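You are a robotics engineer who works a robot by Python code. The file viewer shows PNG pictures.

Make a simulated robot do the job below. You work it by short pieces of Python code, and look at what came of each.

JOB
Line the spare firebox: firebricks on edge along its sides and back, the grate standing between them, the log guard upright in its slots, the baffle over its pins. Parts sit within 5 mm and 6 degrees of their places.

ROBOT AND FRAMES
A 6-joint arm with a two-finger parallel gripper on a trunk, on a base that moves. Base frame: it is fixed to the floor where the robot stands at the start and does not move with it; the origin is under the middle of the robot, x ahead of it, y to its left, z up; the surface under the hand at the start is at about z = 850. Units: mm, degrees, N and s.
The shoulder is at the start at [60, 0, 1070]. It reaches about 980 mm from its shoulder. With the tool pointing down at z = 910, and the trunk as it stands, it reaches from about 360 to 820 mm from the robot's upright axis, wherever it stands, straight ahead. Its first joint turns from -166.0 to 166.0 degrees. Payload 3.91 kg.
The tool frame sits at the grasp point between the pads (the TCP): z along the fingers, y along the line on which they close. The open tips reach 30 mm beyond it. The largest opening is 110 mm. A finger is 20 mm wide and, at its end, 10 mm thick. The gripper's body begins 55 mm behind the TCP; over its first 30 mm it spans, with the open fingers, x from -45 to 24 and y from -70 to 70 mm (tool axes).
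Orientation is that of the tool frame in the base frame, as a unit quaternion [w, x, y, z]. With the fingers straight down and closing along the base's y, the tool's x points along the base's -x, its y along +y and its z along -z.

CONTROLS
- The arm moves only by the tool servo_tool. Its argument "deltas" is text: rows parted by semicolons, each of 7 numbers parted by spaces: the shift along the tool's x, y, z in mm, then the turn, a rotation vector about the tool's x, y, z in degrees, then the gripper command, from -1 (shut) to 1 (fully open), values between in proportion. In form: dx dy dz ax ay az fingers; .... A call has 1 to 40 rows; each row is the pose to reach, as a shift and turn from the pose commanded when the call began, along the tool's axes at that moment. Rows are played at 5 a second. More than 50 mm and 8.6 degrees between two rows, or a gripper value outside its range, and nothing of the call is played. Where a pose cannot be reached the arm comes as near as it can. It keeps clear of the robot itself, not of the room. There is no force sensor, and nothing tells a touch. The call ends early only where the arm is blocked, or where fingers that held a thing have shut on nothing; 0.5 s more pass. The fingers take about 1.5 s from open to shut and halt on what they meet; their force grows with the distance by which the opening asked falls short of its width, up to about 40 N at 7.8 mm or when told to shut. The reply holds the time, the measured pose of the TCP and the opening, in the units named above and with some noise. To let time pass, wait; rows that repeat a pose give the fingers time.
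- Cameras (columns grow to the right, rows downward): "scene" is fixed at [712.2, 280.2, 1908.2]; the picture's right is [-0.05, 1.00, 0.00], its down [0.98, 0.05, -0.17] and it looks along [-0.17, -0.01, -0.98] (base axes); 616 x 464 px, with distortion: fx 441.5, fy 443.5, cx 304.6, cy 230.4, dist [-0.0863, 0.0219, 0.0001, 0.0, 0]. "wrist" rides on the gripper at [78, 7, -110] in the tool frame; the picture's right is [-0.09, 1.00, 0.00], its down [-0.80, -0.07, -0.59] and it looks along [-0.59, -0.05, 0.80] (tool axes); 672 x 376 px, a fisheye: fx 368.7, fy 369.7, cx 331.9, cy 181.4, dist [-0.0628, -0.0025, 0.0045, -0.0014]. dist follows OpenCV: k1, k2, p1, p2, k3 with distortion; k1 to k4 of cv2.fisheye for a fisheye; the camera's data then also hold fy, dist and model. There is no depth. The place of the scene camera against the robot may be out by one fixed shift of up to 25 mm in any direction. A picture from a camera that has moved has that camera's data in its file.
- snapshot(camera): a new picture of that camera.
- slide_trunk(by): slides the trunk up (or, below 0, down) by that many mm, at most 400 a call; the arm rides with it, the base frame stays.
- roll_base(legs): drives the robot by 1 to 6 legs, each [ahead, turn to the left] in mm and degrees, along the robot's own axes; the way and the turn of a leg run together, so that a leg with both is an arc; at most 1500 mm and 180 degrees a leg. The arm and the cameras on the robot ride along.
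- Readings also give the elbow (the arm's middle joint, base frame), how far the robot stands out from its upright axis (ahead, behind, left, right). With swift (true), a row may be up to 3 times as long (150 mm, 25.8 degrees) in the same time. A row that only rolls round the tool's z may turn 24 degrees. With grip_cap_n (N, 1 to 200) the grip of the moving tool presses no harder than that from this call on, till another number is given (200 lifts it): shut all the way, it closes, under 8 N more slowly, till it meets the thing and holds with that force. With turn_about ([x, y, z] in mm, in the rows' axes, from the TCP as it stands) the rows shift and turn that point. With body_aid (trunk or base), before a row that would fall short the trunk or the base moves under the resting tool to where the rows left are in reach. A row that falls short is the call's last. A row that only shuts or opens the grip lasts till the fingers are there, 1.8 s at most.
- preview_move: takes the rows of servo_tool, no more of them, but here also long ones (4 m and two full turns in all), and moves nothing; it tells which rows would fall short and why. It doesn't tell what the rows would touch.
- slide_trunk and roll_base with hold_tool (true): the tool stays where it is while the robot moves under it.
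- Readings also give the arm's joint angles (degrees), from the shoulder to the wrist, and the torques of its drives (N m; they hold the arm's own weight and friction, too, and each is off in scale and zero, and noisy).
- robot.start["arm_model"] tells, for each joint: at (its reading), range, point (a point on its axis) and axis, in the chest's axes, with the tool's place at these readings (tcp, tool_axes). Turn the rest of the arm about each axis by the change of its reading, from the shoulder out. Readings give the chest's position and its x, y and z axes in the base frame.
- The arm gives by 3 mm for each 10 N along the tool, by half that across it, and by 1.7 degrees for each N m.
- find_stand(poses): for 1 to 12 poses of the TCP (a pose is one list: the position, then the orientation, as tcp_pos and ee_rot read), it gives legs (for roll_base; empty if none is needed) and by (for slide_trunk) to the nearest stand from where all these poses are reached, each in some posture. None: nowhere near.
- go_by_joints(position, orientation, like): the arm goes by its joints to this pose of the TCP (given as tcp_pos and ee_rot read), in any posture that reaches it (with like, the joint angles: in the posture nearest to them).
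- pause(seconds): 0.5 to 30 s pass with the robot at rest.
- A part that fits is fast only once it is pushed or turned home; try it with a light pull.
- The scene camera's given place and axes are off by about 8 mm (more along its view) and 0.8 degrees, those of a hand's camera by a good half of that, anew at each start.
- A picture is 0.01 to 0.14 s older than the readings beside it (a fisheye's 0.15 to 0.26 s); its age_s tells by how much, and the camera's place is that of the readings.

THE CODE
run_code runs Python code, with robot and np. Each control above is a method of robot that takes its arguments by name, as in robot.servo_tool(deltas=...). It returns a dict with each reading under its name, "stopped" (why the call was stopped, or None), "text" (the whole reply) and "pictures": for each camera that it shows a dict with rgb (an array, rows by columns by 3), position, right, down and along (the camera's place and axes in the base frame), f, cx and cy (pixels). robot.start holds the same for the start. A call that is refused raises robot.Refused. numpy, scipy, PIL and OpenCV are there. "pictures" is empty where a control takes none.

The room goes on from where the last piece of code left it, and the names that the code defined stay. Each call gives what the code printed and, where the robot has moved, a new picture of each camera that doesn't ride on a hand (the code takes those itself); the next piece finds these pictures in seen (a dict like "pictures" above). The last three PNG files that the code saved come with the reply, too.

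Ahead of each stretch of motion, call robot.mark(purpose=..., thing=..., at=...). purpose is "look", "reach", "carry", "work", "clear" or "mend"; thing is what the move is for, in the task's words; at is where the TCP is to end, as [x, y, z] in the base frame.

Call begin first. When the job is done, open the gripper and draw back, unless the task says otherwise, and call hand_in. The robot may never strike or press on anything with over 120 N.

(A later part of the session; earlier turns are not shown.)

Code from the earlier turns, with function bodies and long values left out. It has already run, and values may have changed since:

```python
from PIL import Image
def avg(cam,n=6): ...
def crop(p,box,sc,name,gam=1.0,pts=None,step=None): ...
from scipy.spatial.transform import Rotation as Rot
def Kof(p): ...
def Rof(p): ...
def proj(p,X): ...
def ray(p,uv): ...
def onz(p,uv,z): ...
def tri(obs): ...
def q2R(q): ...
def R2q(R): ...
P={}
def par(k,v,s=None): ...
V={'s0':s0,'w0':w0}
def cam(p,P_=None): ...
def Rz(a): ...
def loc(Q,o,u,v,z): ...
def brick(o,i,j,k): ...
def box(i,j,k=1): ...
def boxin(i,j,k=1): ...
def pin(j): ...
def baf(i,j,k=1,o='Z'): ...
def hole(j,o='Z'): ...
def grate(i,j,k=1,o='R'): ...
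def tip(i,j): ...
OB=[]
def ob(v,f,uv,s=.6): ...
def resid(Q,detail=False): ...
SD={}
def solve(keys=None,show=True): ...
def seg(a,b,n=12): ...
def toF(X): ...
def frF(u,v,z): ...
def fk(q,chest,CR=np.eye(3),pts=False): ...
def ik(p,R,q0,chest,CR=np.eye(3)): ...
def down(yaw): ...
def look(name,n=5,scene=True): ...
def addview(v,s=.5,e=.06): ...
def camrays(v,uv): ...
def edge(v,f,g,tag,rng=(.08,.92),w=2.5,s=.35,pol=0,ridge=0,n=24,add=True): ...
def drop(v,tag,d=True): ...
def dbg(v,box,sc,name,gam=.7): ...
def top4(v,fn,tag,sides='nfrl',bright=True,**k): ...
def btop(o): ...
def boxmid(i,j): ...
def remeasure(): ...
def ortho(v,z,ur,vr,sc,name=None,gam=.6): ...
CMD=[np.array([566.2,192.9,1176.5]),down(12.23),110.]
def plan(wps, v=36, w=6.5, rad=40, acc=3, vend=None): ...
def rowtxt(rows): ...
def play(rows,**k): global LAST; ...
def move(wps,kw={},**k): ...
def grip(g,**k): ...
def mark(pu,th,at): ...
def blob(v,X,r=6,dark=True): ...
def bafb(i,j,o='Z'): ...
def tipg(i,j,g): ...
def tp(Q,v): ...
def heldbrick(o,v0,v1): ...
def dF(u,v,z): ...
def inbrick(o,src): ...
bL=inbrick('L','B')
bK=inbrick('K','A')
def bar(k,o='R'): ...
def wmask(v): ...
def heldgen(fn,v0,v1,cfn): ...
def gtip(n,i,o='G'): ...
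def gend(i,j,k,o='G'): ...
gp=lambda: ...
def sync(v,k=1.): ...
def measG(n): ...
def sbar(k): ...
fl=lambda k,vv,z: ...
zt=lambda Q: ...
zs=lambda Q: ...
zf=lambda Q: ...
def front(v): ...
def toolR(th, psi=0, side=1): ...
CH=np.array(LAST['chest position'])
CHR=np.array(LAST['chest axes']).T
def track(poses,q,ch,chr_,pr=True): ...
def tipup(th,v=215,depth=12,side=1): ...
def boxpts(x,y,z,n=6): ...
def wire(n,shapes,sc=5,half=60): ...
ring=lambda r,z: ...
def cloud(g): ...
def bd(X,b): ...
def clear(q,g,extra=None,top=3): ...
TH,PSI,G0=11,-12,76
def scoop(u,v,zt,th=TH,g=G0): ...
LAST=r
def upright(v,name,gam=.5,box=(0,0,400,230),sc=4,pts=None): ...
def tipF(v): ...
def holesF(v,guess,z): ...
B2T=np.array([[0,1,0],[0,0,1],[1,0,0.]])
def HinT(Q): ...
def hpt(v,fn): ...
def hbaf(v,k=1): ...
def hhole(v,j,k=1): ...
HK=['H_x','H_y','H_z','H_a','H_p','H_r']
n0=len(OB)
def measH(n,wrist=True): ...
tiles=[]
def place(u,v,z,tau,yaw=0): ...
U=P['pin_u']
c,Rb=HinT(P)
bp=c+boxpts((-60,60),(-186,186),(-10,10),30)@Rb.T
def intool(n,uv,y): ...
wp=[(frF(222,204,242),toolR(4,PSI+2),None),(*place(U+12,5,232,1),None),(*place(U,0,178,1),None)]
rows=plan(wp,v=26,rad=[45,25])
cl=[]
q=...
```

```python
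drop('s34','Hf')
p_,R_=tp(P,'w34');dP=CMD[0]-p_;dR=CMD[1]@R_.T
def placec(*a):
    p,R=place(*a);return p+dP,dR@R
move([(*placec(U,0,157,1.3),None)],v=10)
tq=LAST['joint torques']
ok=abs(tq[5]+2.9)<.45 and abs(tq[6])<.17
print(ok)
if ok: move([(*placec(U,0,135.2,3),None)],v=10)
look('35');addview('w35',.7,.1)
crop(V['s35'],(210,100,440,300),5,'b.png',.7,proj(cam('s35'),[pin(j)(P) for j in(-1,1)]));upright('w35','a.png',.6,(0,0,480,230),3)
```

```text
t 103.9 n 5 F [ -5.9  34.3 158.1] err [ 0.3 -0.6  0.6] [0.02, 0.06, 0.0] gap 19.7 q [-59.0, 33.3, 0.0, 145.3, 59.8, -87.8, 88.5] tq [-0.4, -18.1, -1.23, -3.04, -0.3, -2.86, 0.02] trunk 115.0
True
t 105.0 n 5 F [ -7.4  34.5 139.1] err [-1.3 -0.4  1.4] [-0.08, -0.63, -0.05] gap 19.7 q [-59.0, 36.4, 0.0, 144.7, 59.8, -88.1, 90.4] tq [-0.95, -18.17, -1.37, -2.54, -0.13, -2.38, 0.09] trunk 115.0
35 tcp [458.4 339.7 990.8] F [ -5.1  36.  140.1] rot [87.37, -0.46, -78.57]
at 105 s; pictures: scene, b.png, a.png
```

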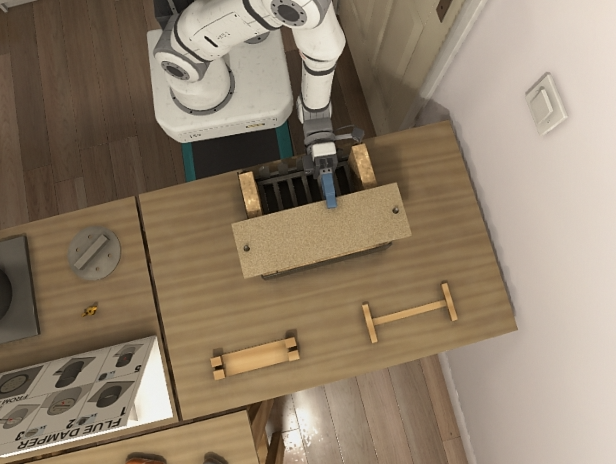

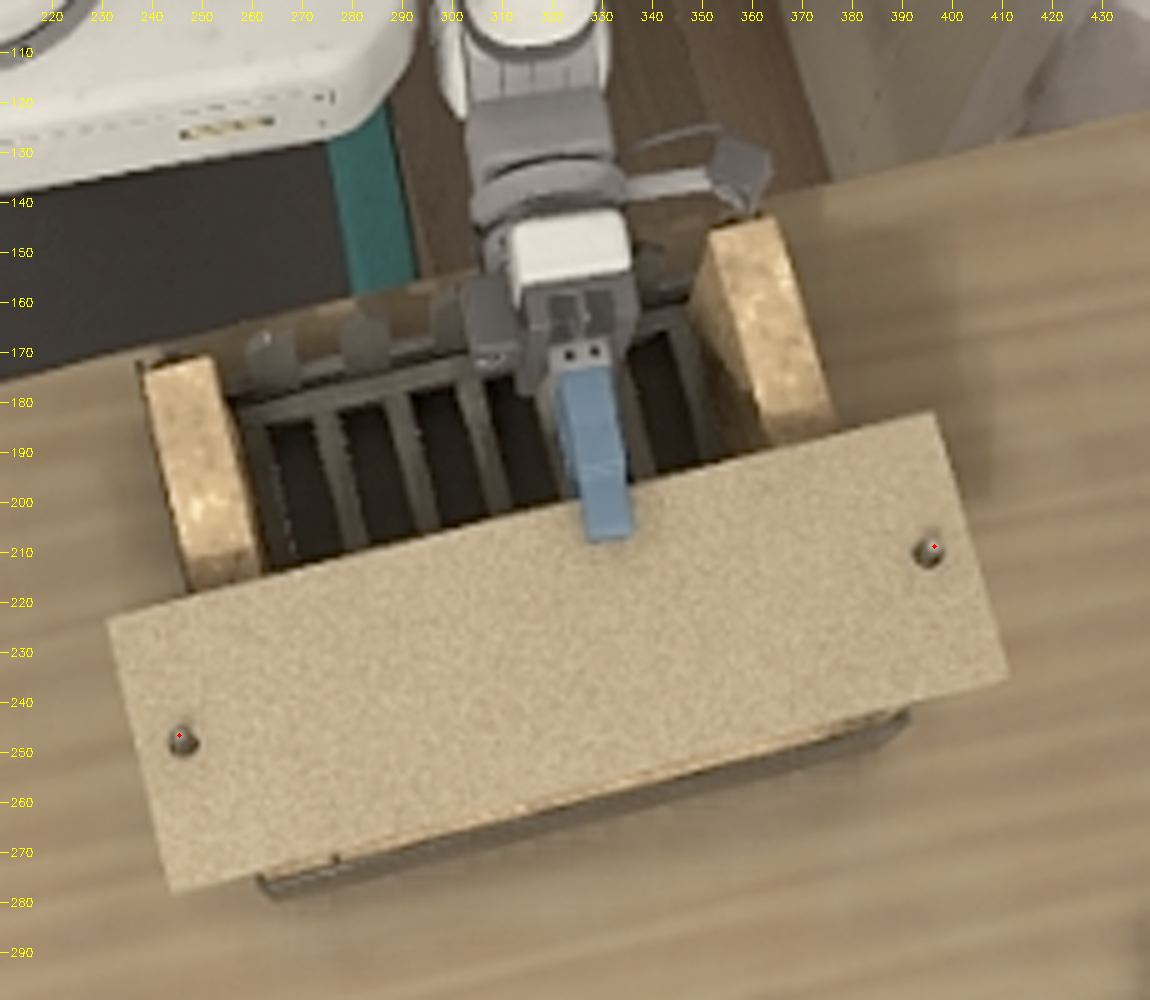

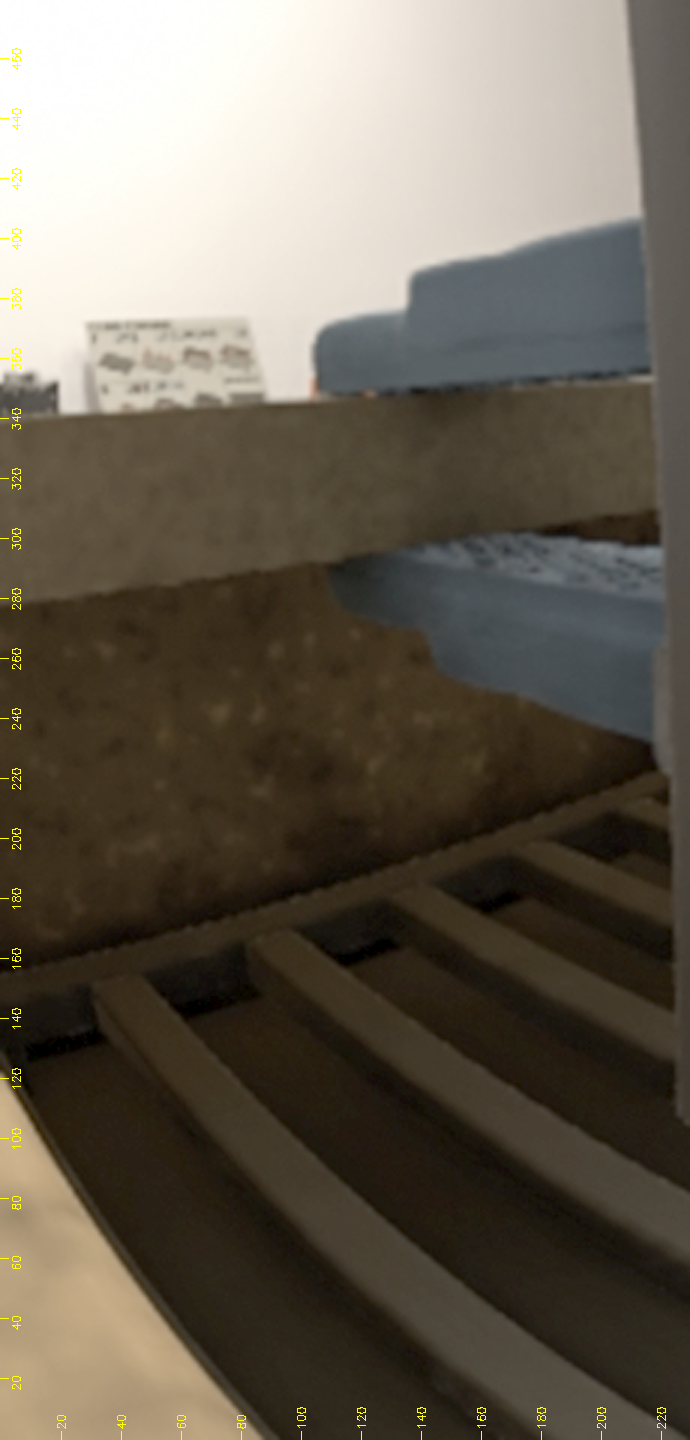

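```python
c0=CMD[0].copy();R0=CMD[1].copy();Rv=lambda a:Rz(P['F_a'])@Rot.from_euler('y',a,degrees=True).as_matrix()@Rz(-P['F_a'])
wp=[(c0+dF(0,1,19),Rv(1.5)@R0,None),(c0+dF(-29,16,21),Rv(4)@R0,None),(c0+dF(-32,22,60),Rv(8)@R0,None),(c0+dF(-32,40,150),Rv(20)@R0,110)]
CMD[2]=78
rows=plan(wp,v=17,w=4,rad=[6,5,15],acc=2);q=np.array(LAST['joint angles'])
BZ={'baffle':((2,123),(-186,186),(122.2,142))};cl=[]
for p,R,g in rows: q,e=ik(p-dP+[0,0,.7],R,q,CH,CHR);cl.append(clear(q,g,BZ)[0]);print(toF(p)[0],q[3].round(1),round(e,1),cl[-1])
pv=robot.preview_move(deltas=rowtxt(rows))['text'];print(pv)
assert min(cl)[0]>=3 and 'every row' in pv
mark('clear','baffle',wp[-1][0])
play([(c0,R0,g) for g in(22,26,30,35,48,63,78)])
look('36')
crop(V['s36'],(210,100,440,300),5,'b.png',.7,proj(cam('s36'),[pin(j)(P) for j in(-1,1)]));upright('w36','a.png',.6,(100,0,480,230),3,proj(cam('w36'),[frF(U-60,v,z) for v in range(-60,100,15) for z in(122.2,141.8)]))
```

```text
[ -6.1  35.3 145.8] 145.0 0.0 (3, 't1')
[-10.7  38.2 157. ] 145.4 0.0 (4, 'baffle')
[-24.9  45.6 158. ] 145.7 0.0 (4, 'baffle')
[-35.5  51.6 163.2] 145.8 0.0 (12, 'baffle')
[-36.7  54.  179. ] 145.7 0.0 (15, 'baffle')
[-37.7  56.6 194.9] 145.3 0.0 (19, 'baffle')
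[-38.1  59.5 210.7] 144.5 0.0 (26, 'baffle')
[-38.1  62.6 226.4] 143.3 0.0 (36, 'baffle')
[-38.1  65.8 242.2] 141.8 0.0 (48, 'baffle')
[-38.1  68.9 258. ] 140.1 0.0 (60, 'baffle')
[-38.1  72.1 273.7] 138.2 0.0 (73, 'baffle')
[-38.1  74.1 283.6] 136.8 0.0 (81, 'baffle')
[-38.1  74.9 287.7] 136.3 0.0 (85, 'baffle')
every row is in reach
t 108.1 n 7 F [ -5.8  34.3 138.8] err [ 0.3 -0.5  1.1] [0.09, 0.27, -0.06] gap 77.9 q [-58.9, 36.0, 0.0, 144.8, 59.6, -87.2, 90.3] tq [-0.18, -15.5, -1.26, -1.75, -0.08, -1.21, 0.2] trunk 115.0
36 tcp [457.8 338.6 989.5] F [ -6.   35.1 138.8] rot [86.61, -0.36, -78.49]
at 108 s; pictures: scene, b.png, a.png
```

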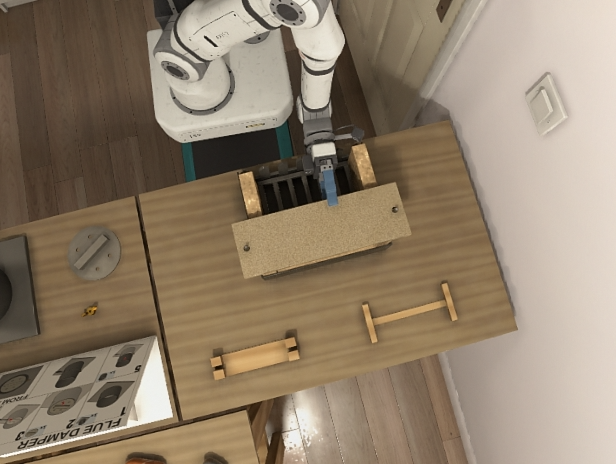

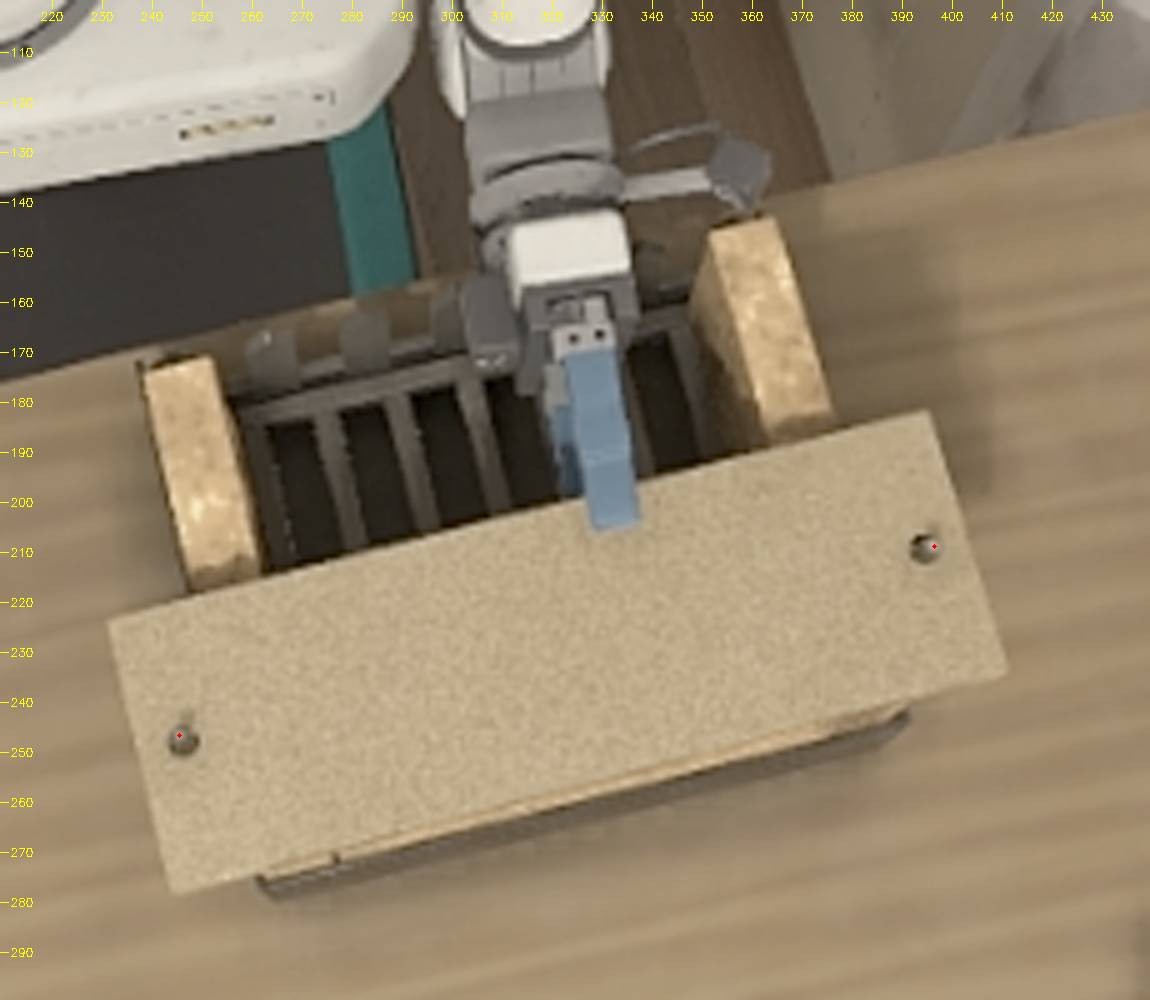

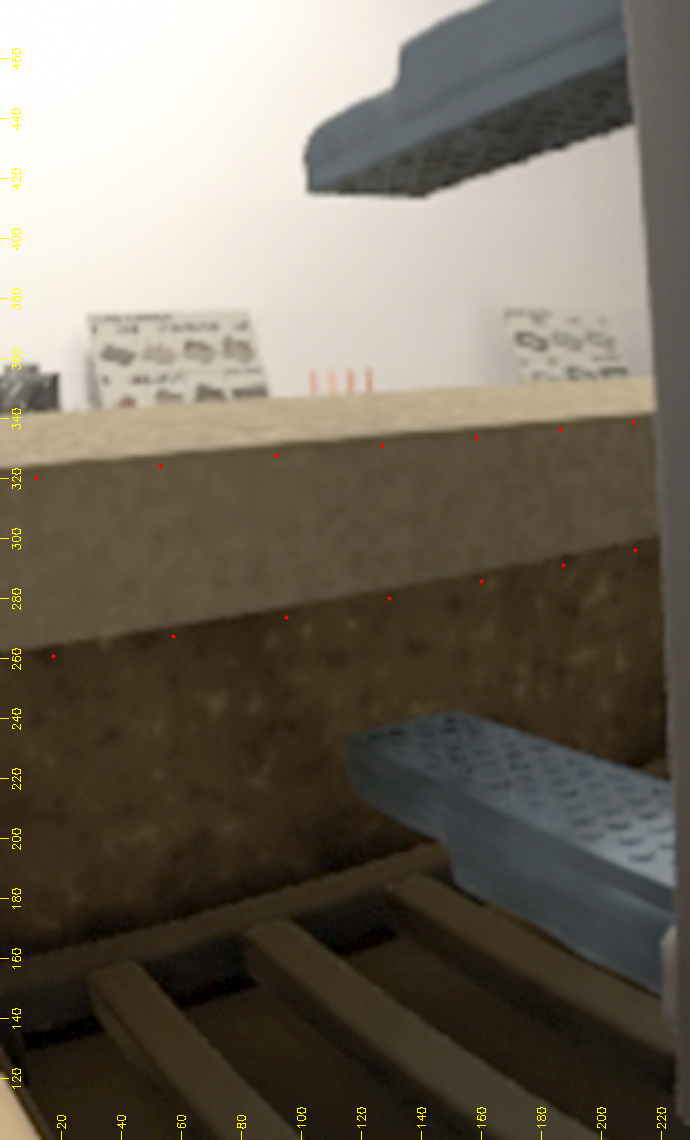

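```python
play([rows[0],(c0+dF(.5,1,18),Rv(1.5)@R0,78)]+rows[1:])
look('37',n=8)
X=frF(U,0,0);par('Y_x',X[0]);par('Y_y',X[1]);par('Y_a',P['F_a'])
by=lambda i,j:(lambda Q:loc(Q,'Y',i*Q['Z_D']/2,j*Q['Z_W']/2,Q['F_f']+Q['bH']+Q['Z_T']))
top4('s37',by,'Y','nrl',s=.25);solve(['Y_x','Y_y','Y_a'])
print('baffle',toF(by(0,0)(P)),P['Y_a']-P['F_a'],'pins u',P['pin_u'])
tips=[frF(-122.6,45.1*n,99.7) for n in range(-3,4)]
crop(V['s37'],(215,120,425,295),6,'a.png',.6,proj(cam('s37'),tips+[f(-1,j)(P) for f in(bK,bL) for j in(-1,1)]))
crop(V['w37'],(0,0,672,376),2,'b.png',.7)
a=V['s0']['rgb'].astype(float);b=V['s37']['rgb'].astype(float)
Image.fromarray(np.hstack([V['s0']['rgb'],V['s37']['rgb']])).save('c.png')
print('stand',toF(onz(cam('s37'),[(366,304),(446,284)],P['tz']+13)))
```

```text
t 111.2 n 14 F [-38.1  75.1 286.7] err [ 0.   0.2 -1. ] [-0.02, -0.24, 0.08] gap 108.8 q [-65.5, 1.7, 0.0, 136.6, 89.0, -57.9, 41.5] tq [-0.32, -9.36, -1.25, -6.94, -0.83, -0.85, 0.24] trunk 115.0
37 tcp [ 416.2  368.2 1138.7] F [-37.5  75.3 288.1] rot [67.1, -2.16, -78.13]
cost 120.6 701
  big tool [201.8 119.2] [ 1.5 -0.3]
  big tool [448.8 100.5] [-1.2  0.7]
  big s0 [262.2 277.6] [-1.  0.]
  big w0 [535.  138.5] [ 1.7 -0.1]
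  big w1 [486.5 102.5] [1.8 0.9]
  line w5 hbl [-0.5 -1. ]
Y_x 532.6±0.4; Y_y 323.7±0.3; Y_a 16.9±0.2
baffle [[ 61.5  -0.3 141.5]] 0.4786120081045695 pins u 62.693123769521414
stand [[241.9  69.1  13. ]
 [245.4 270.3  13. ]]
at 111 s; pictures: scene, a.png, b.png, c.png
```

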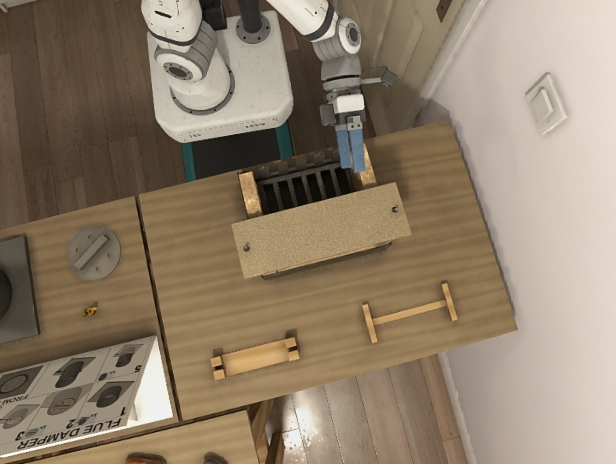

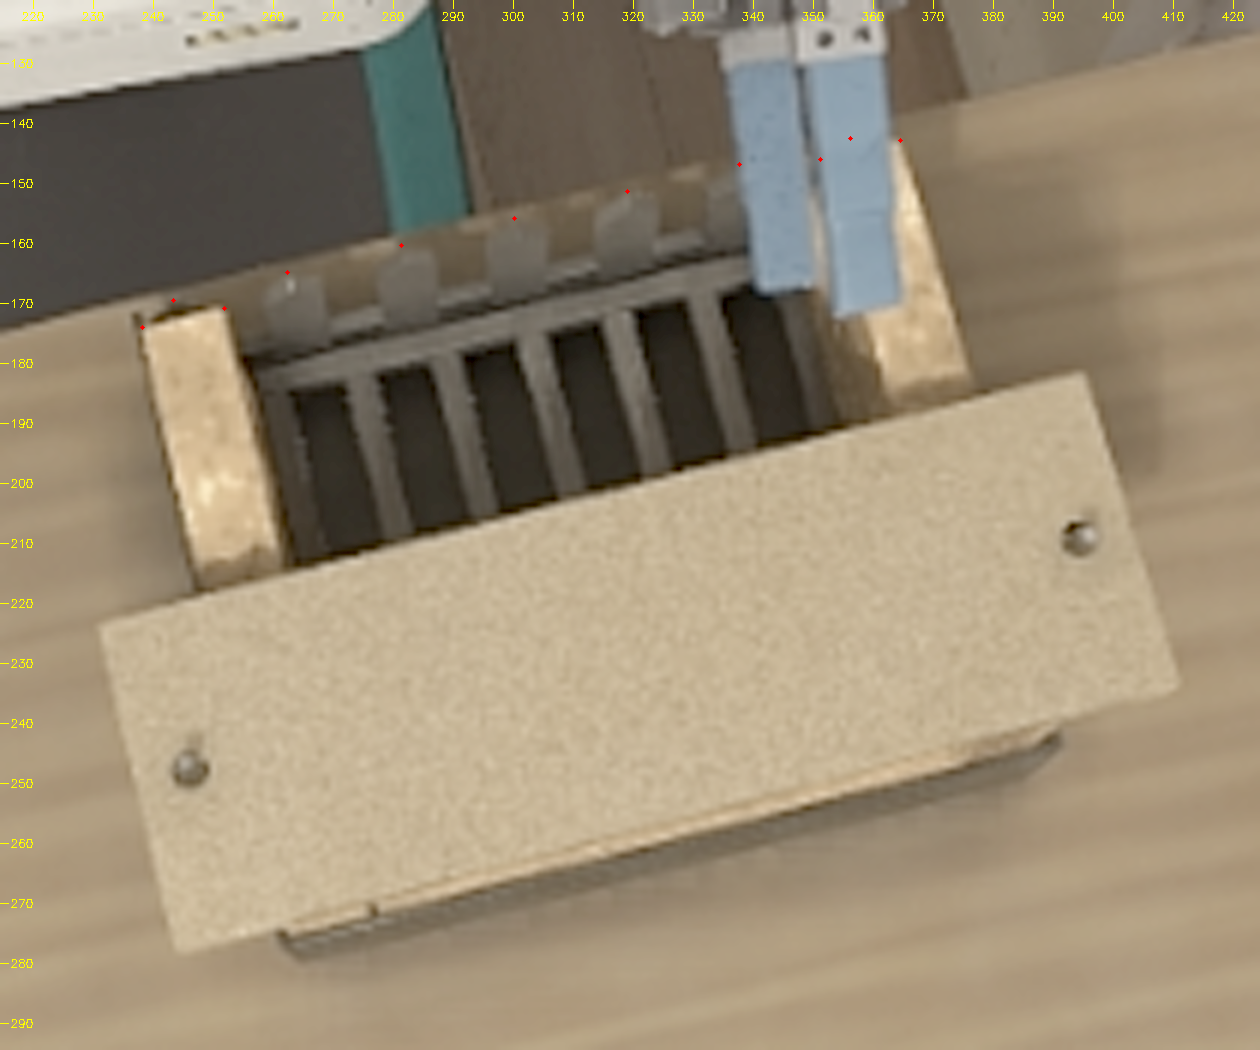

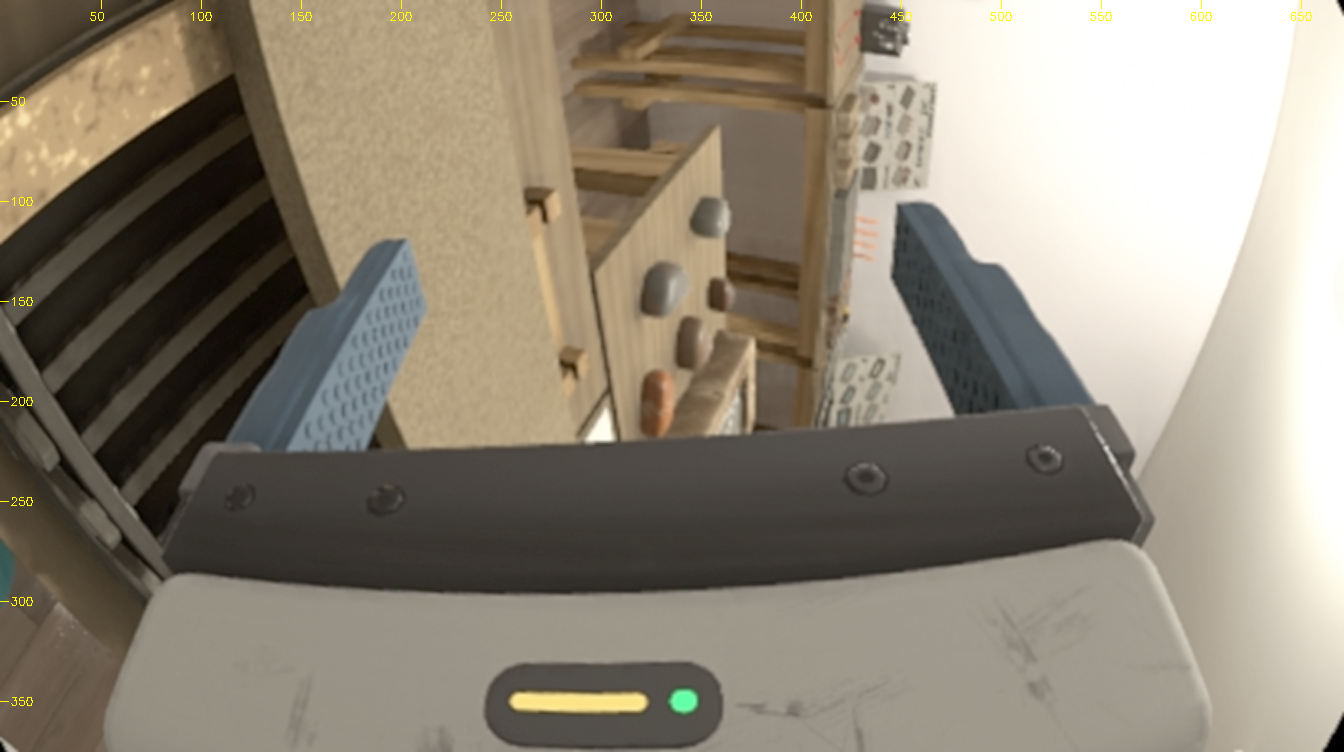

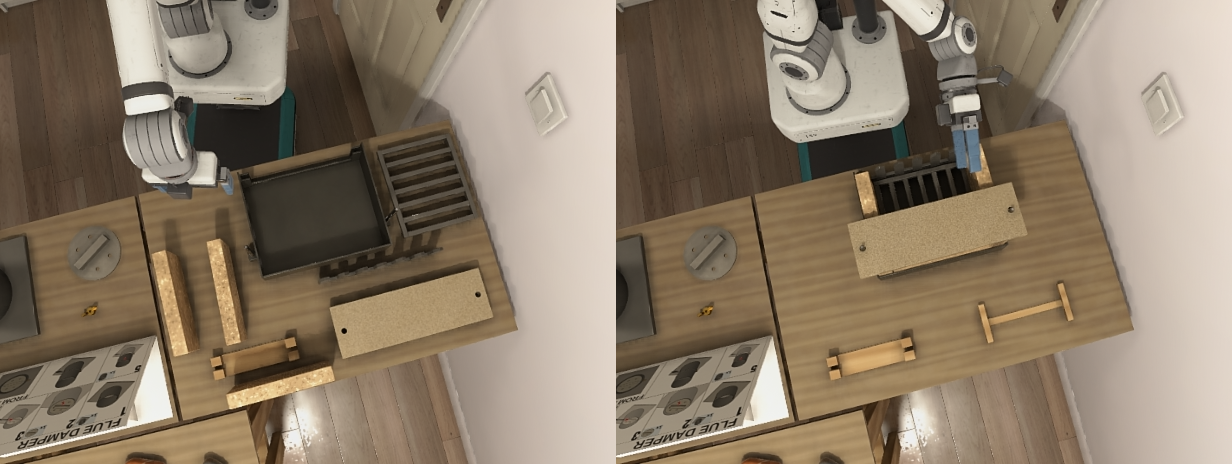

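Request:
hand_in()

```text
Handed in.
```

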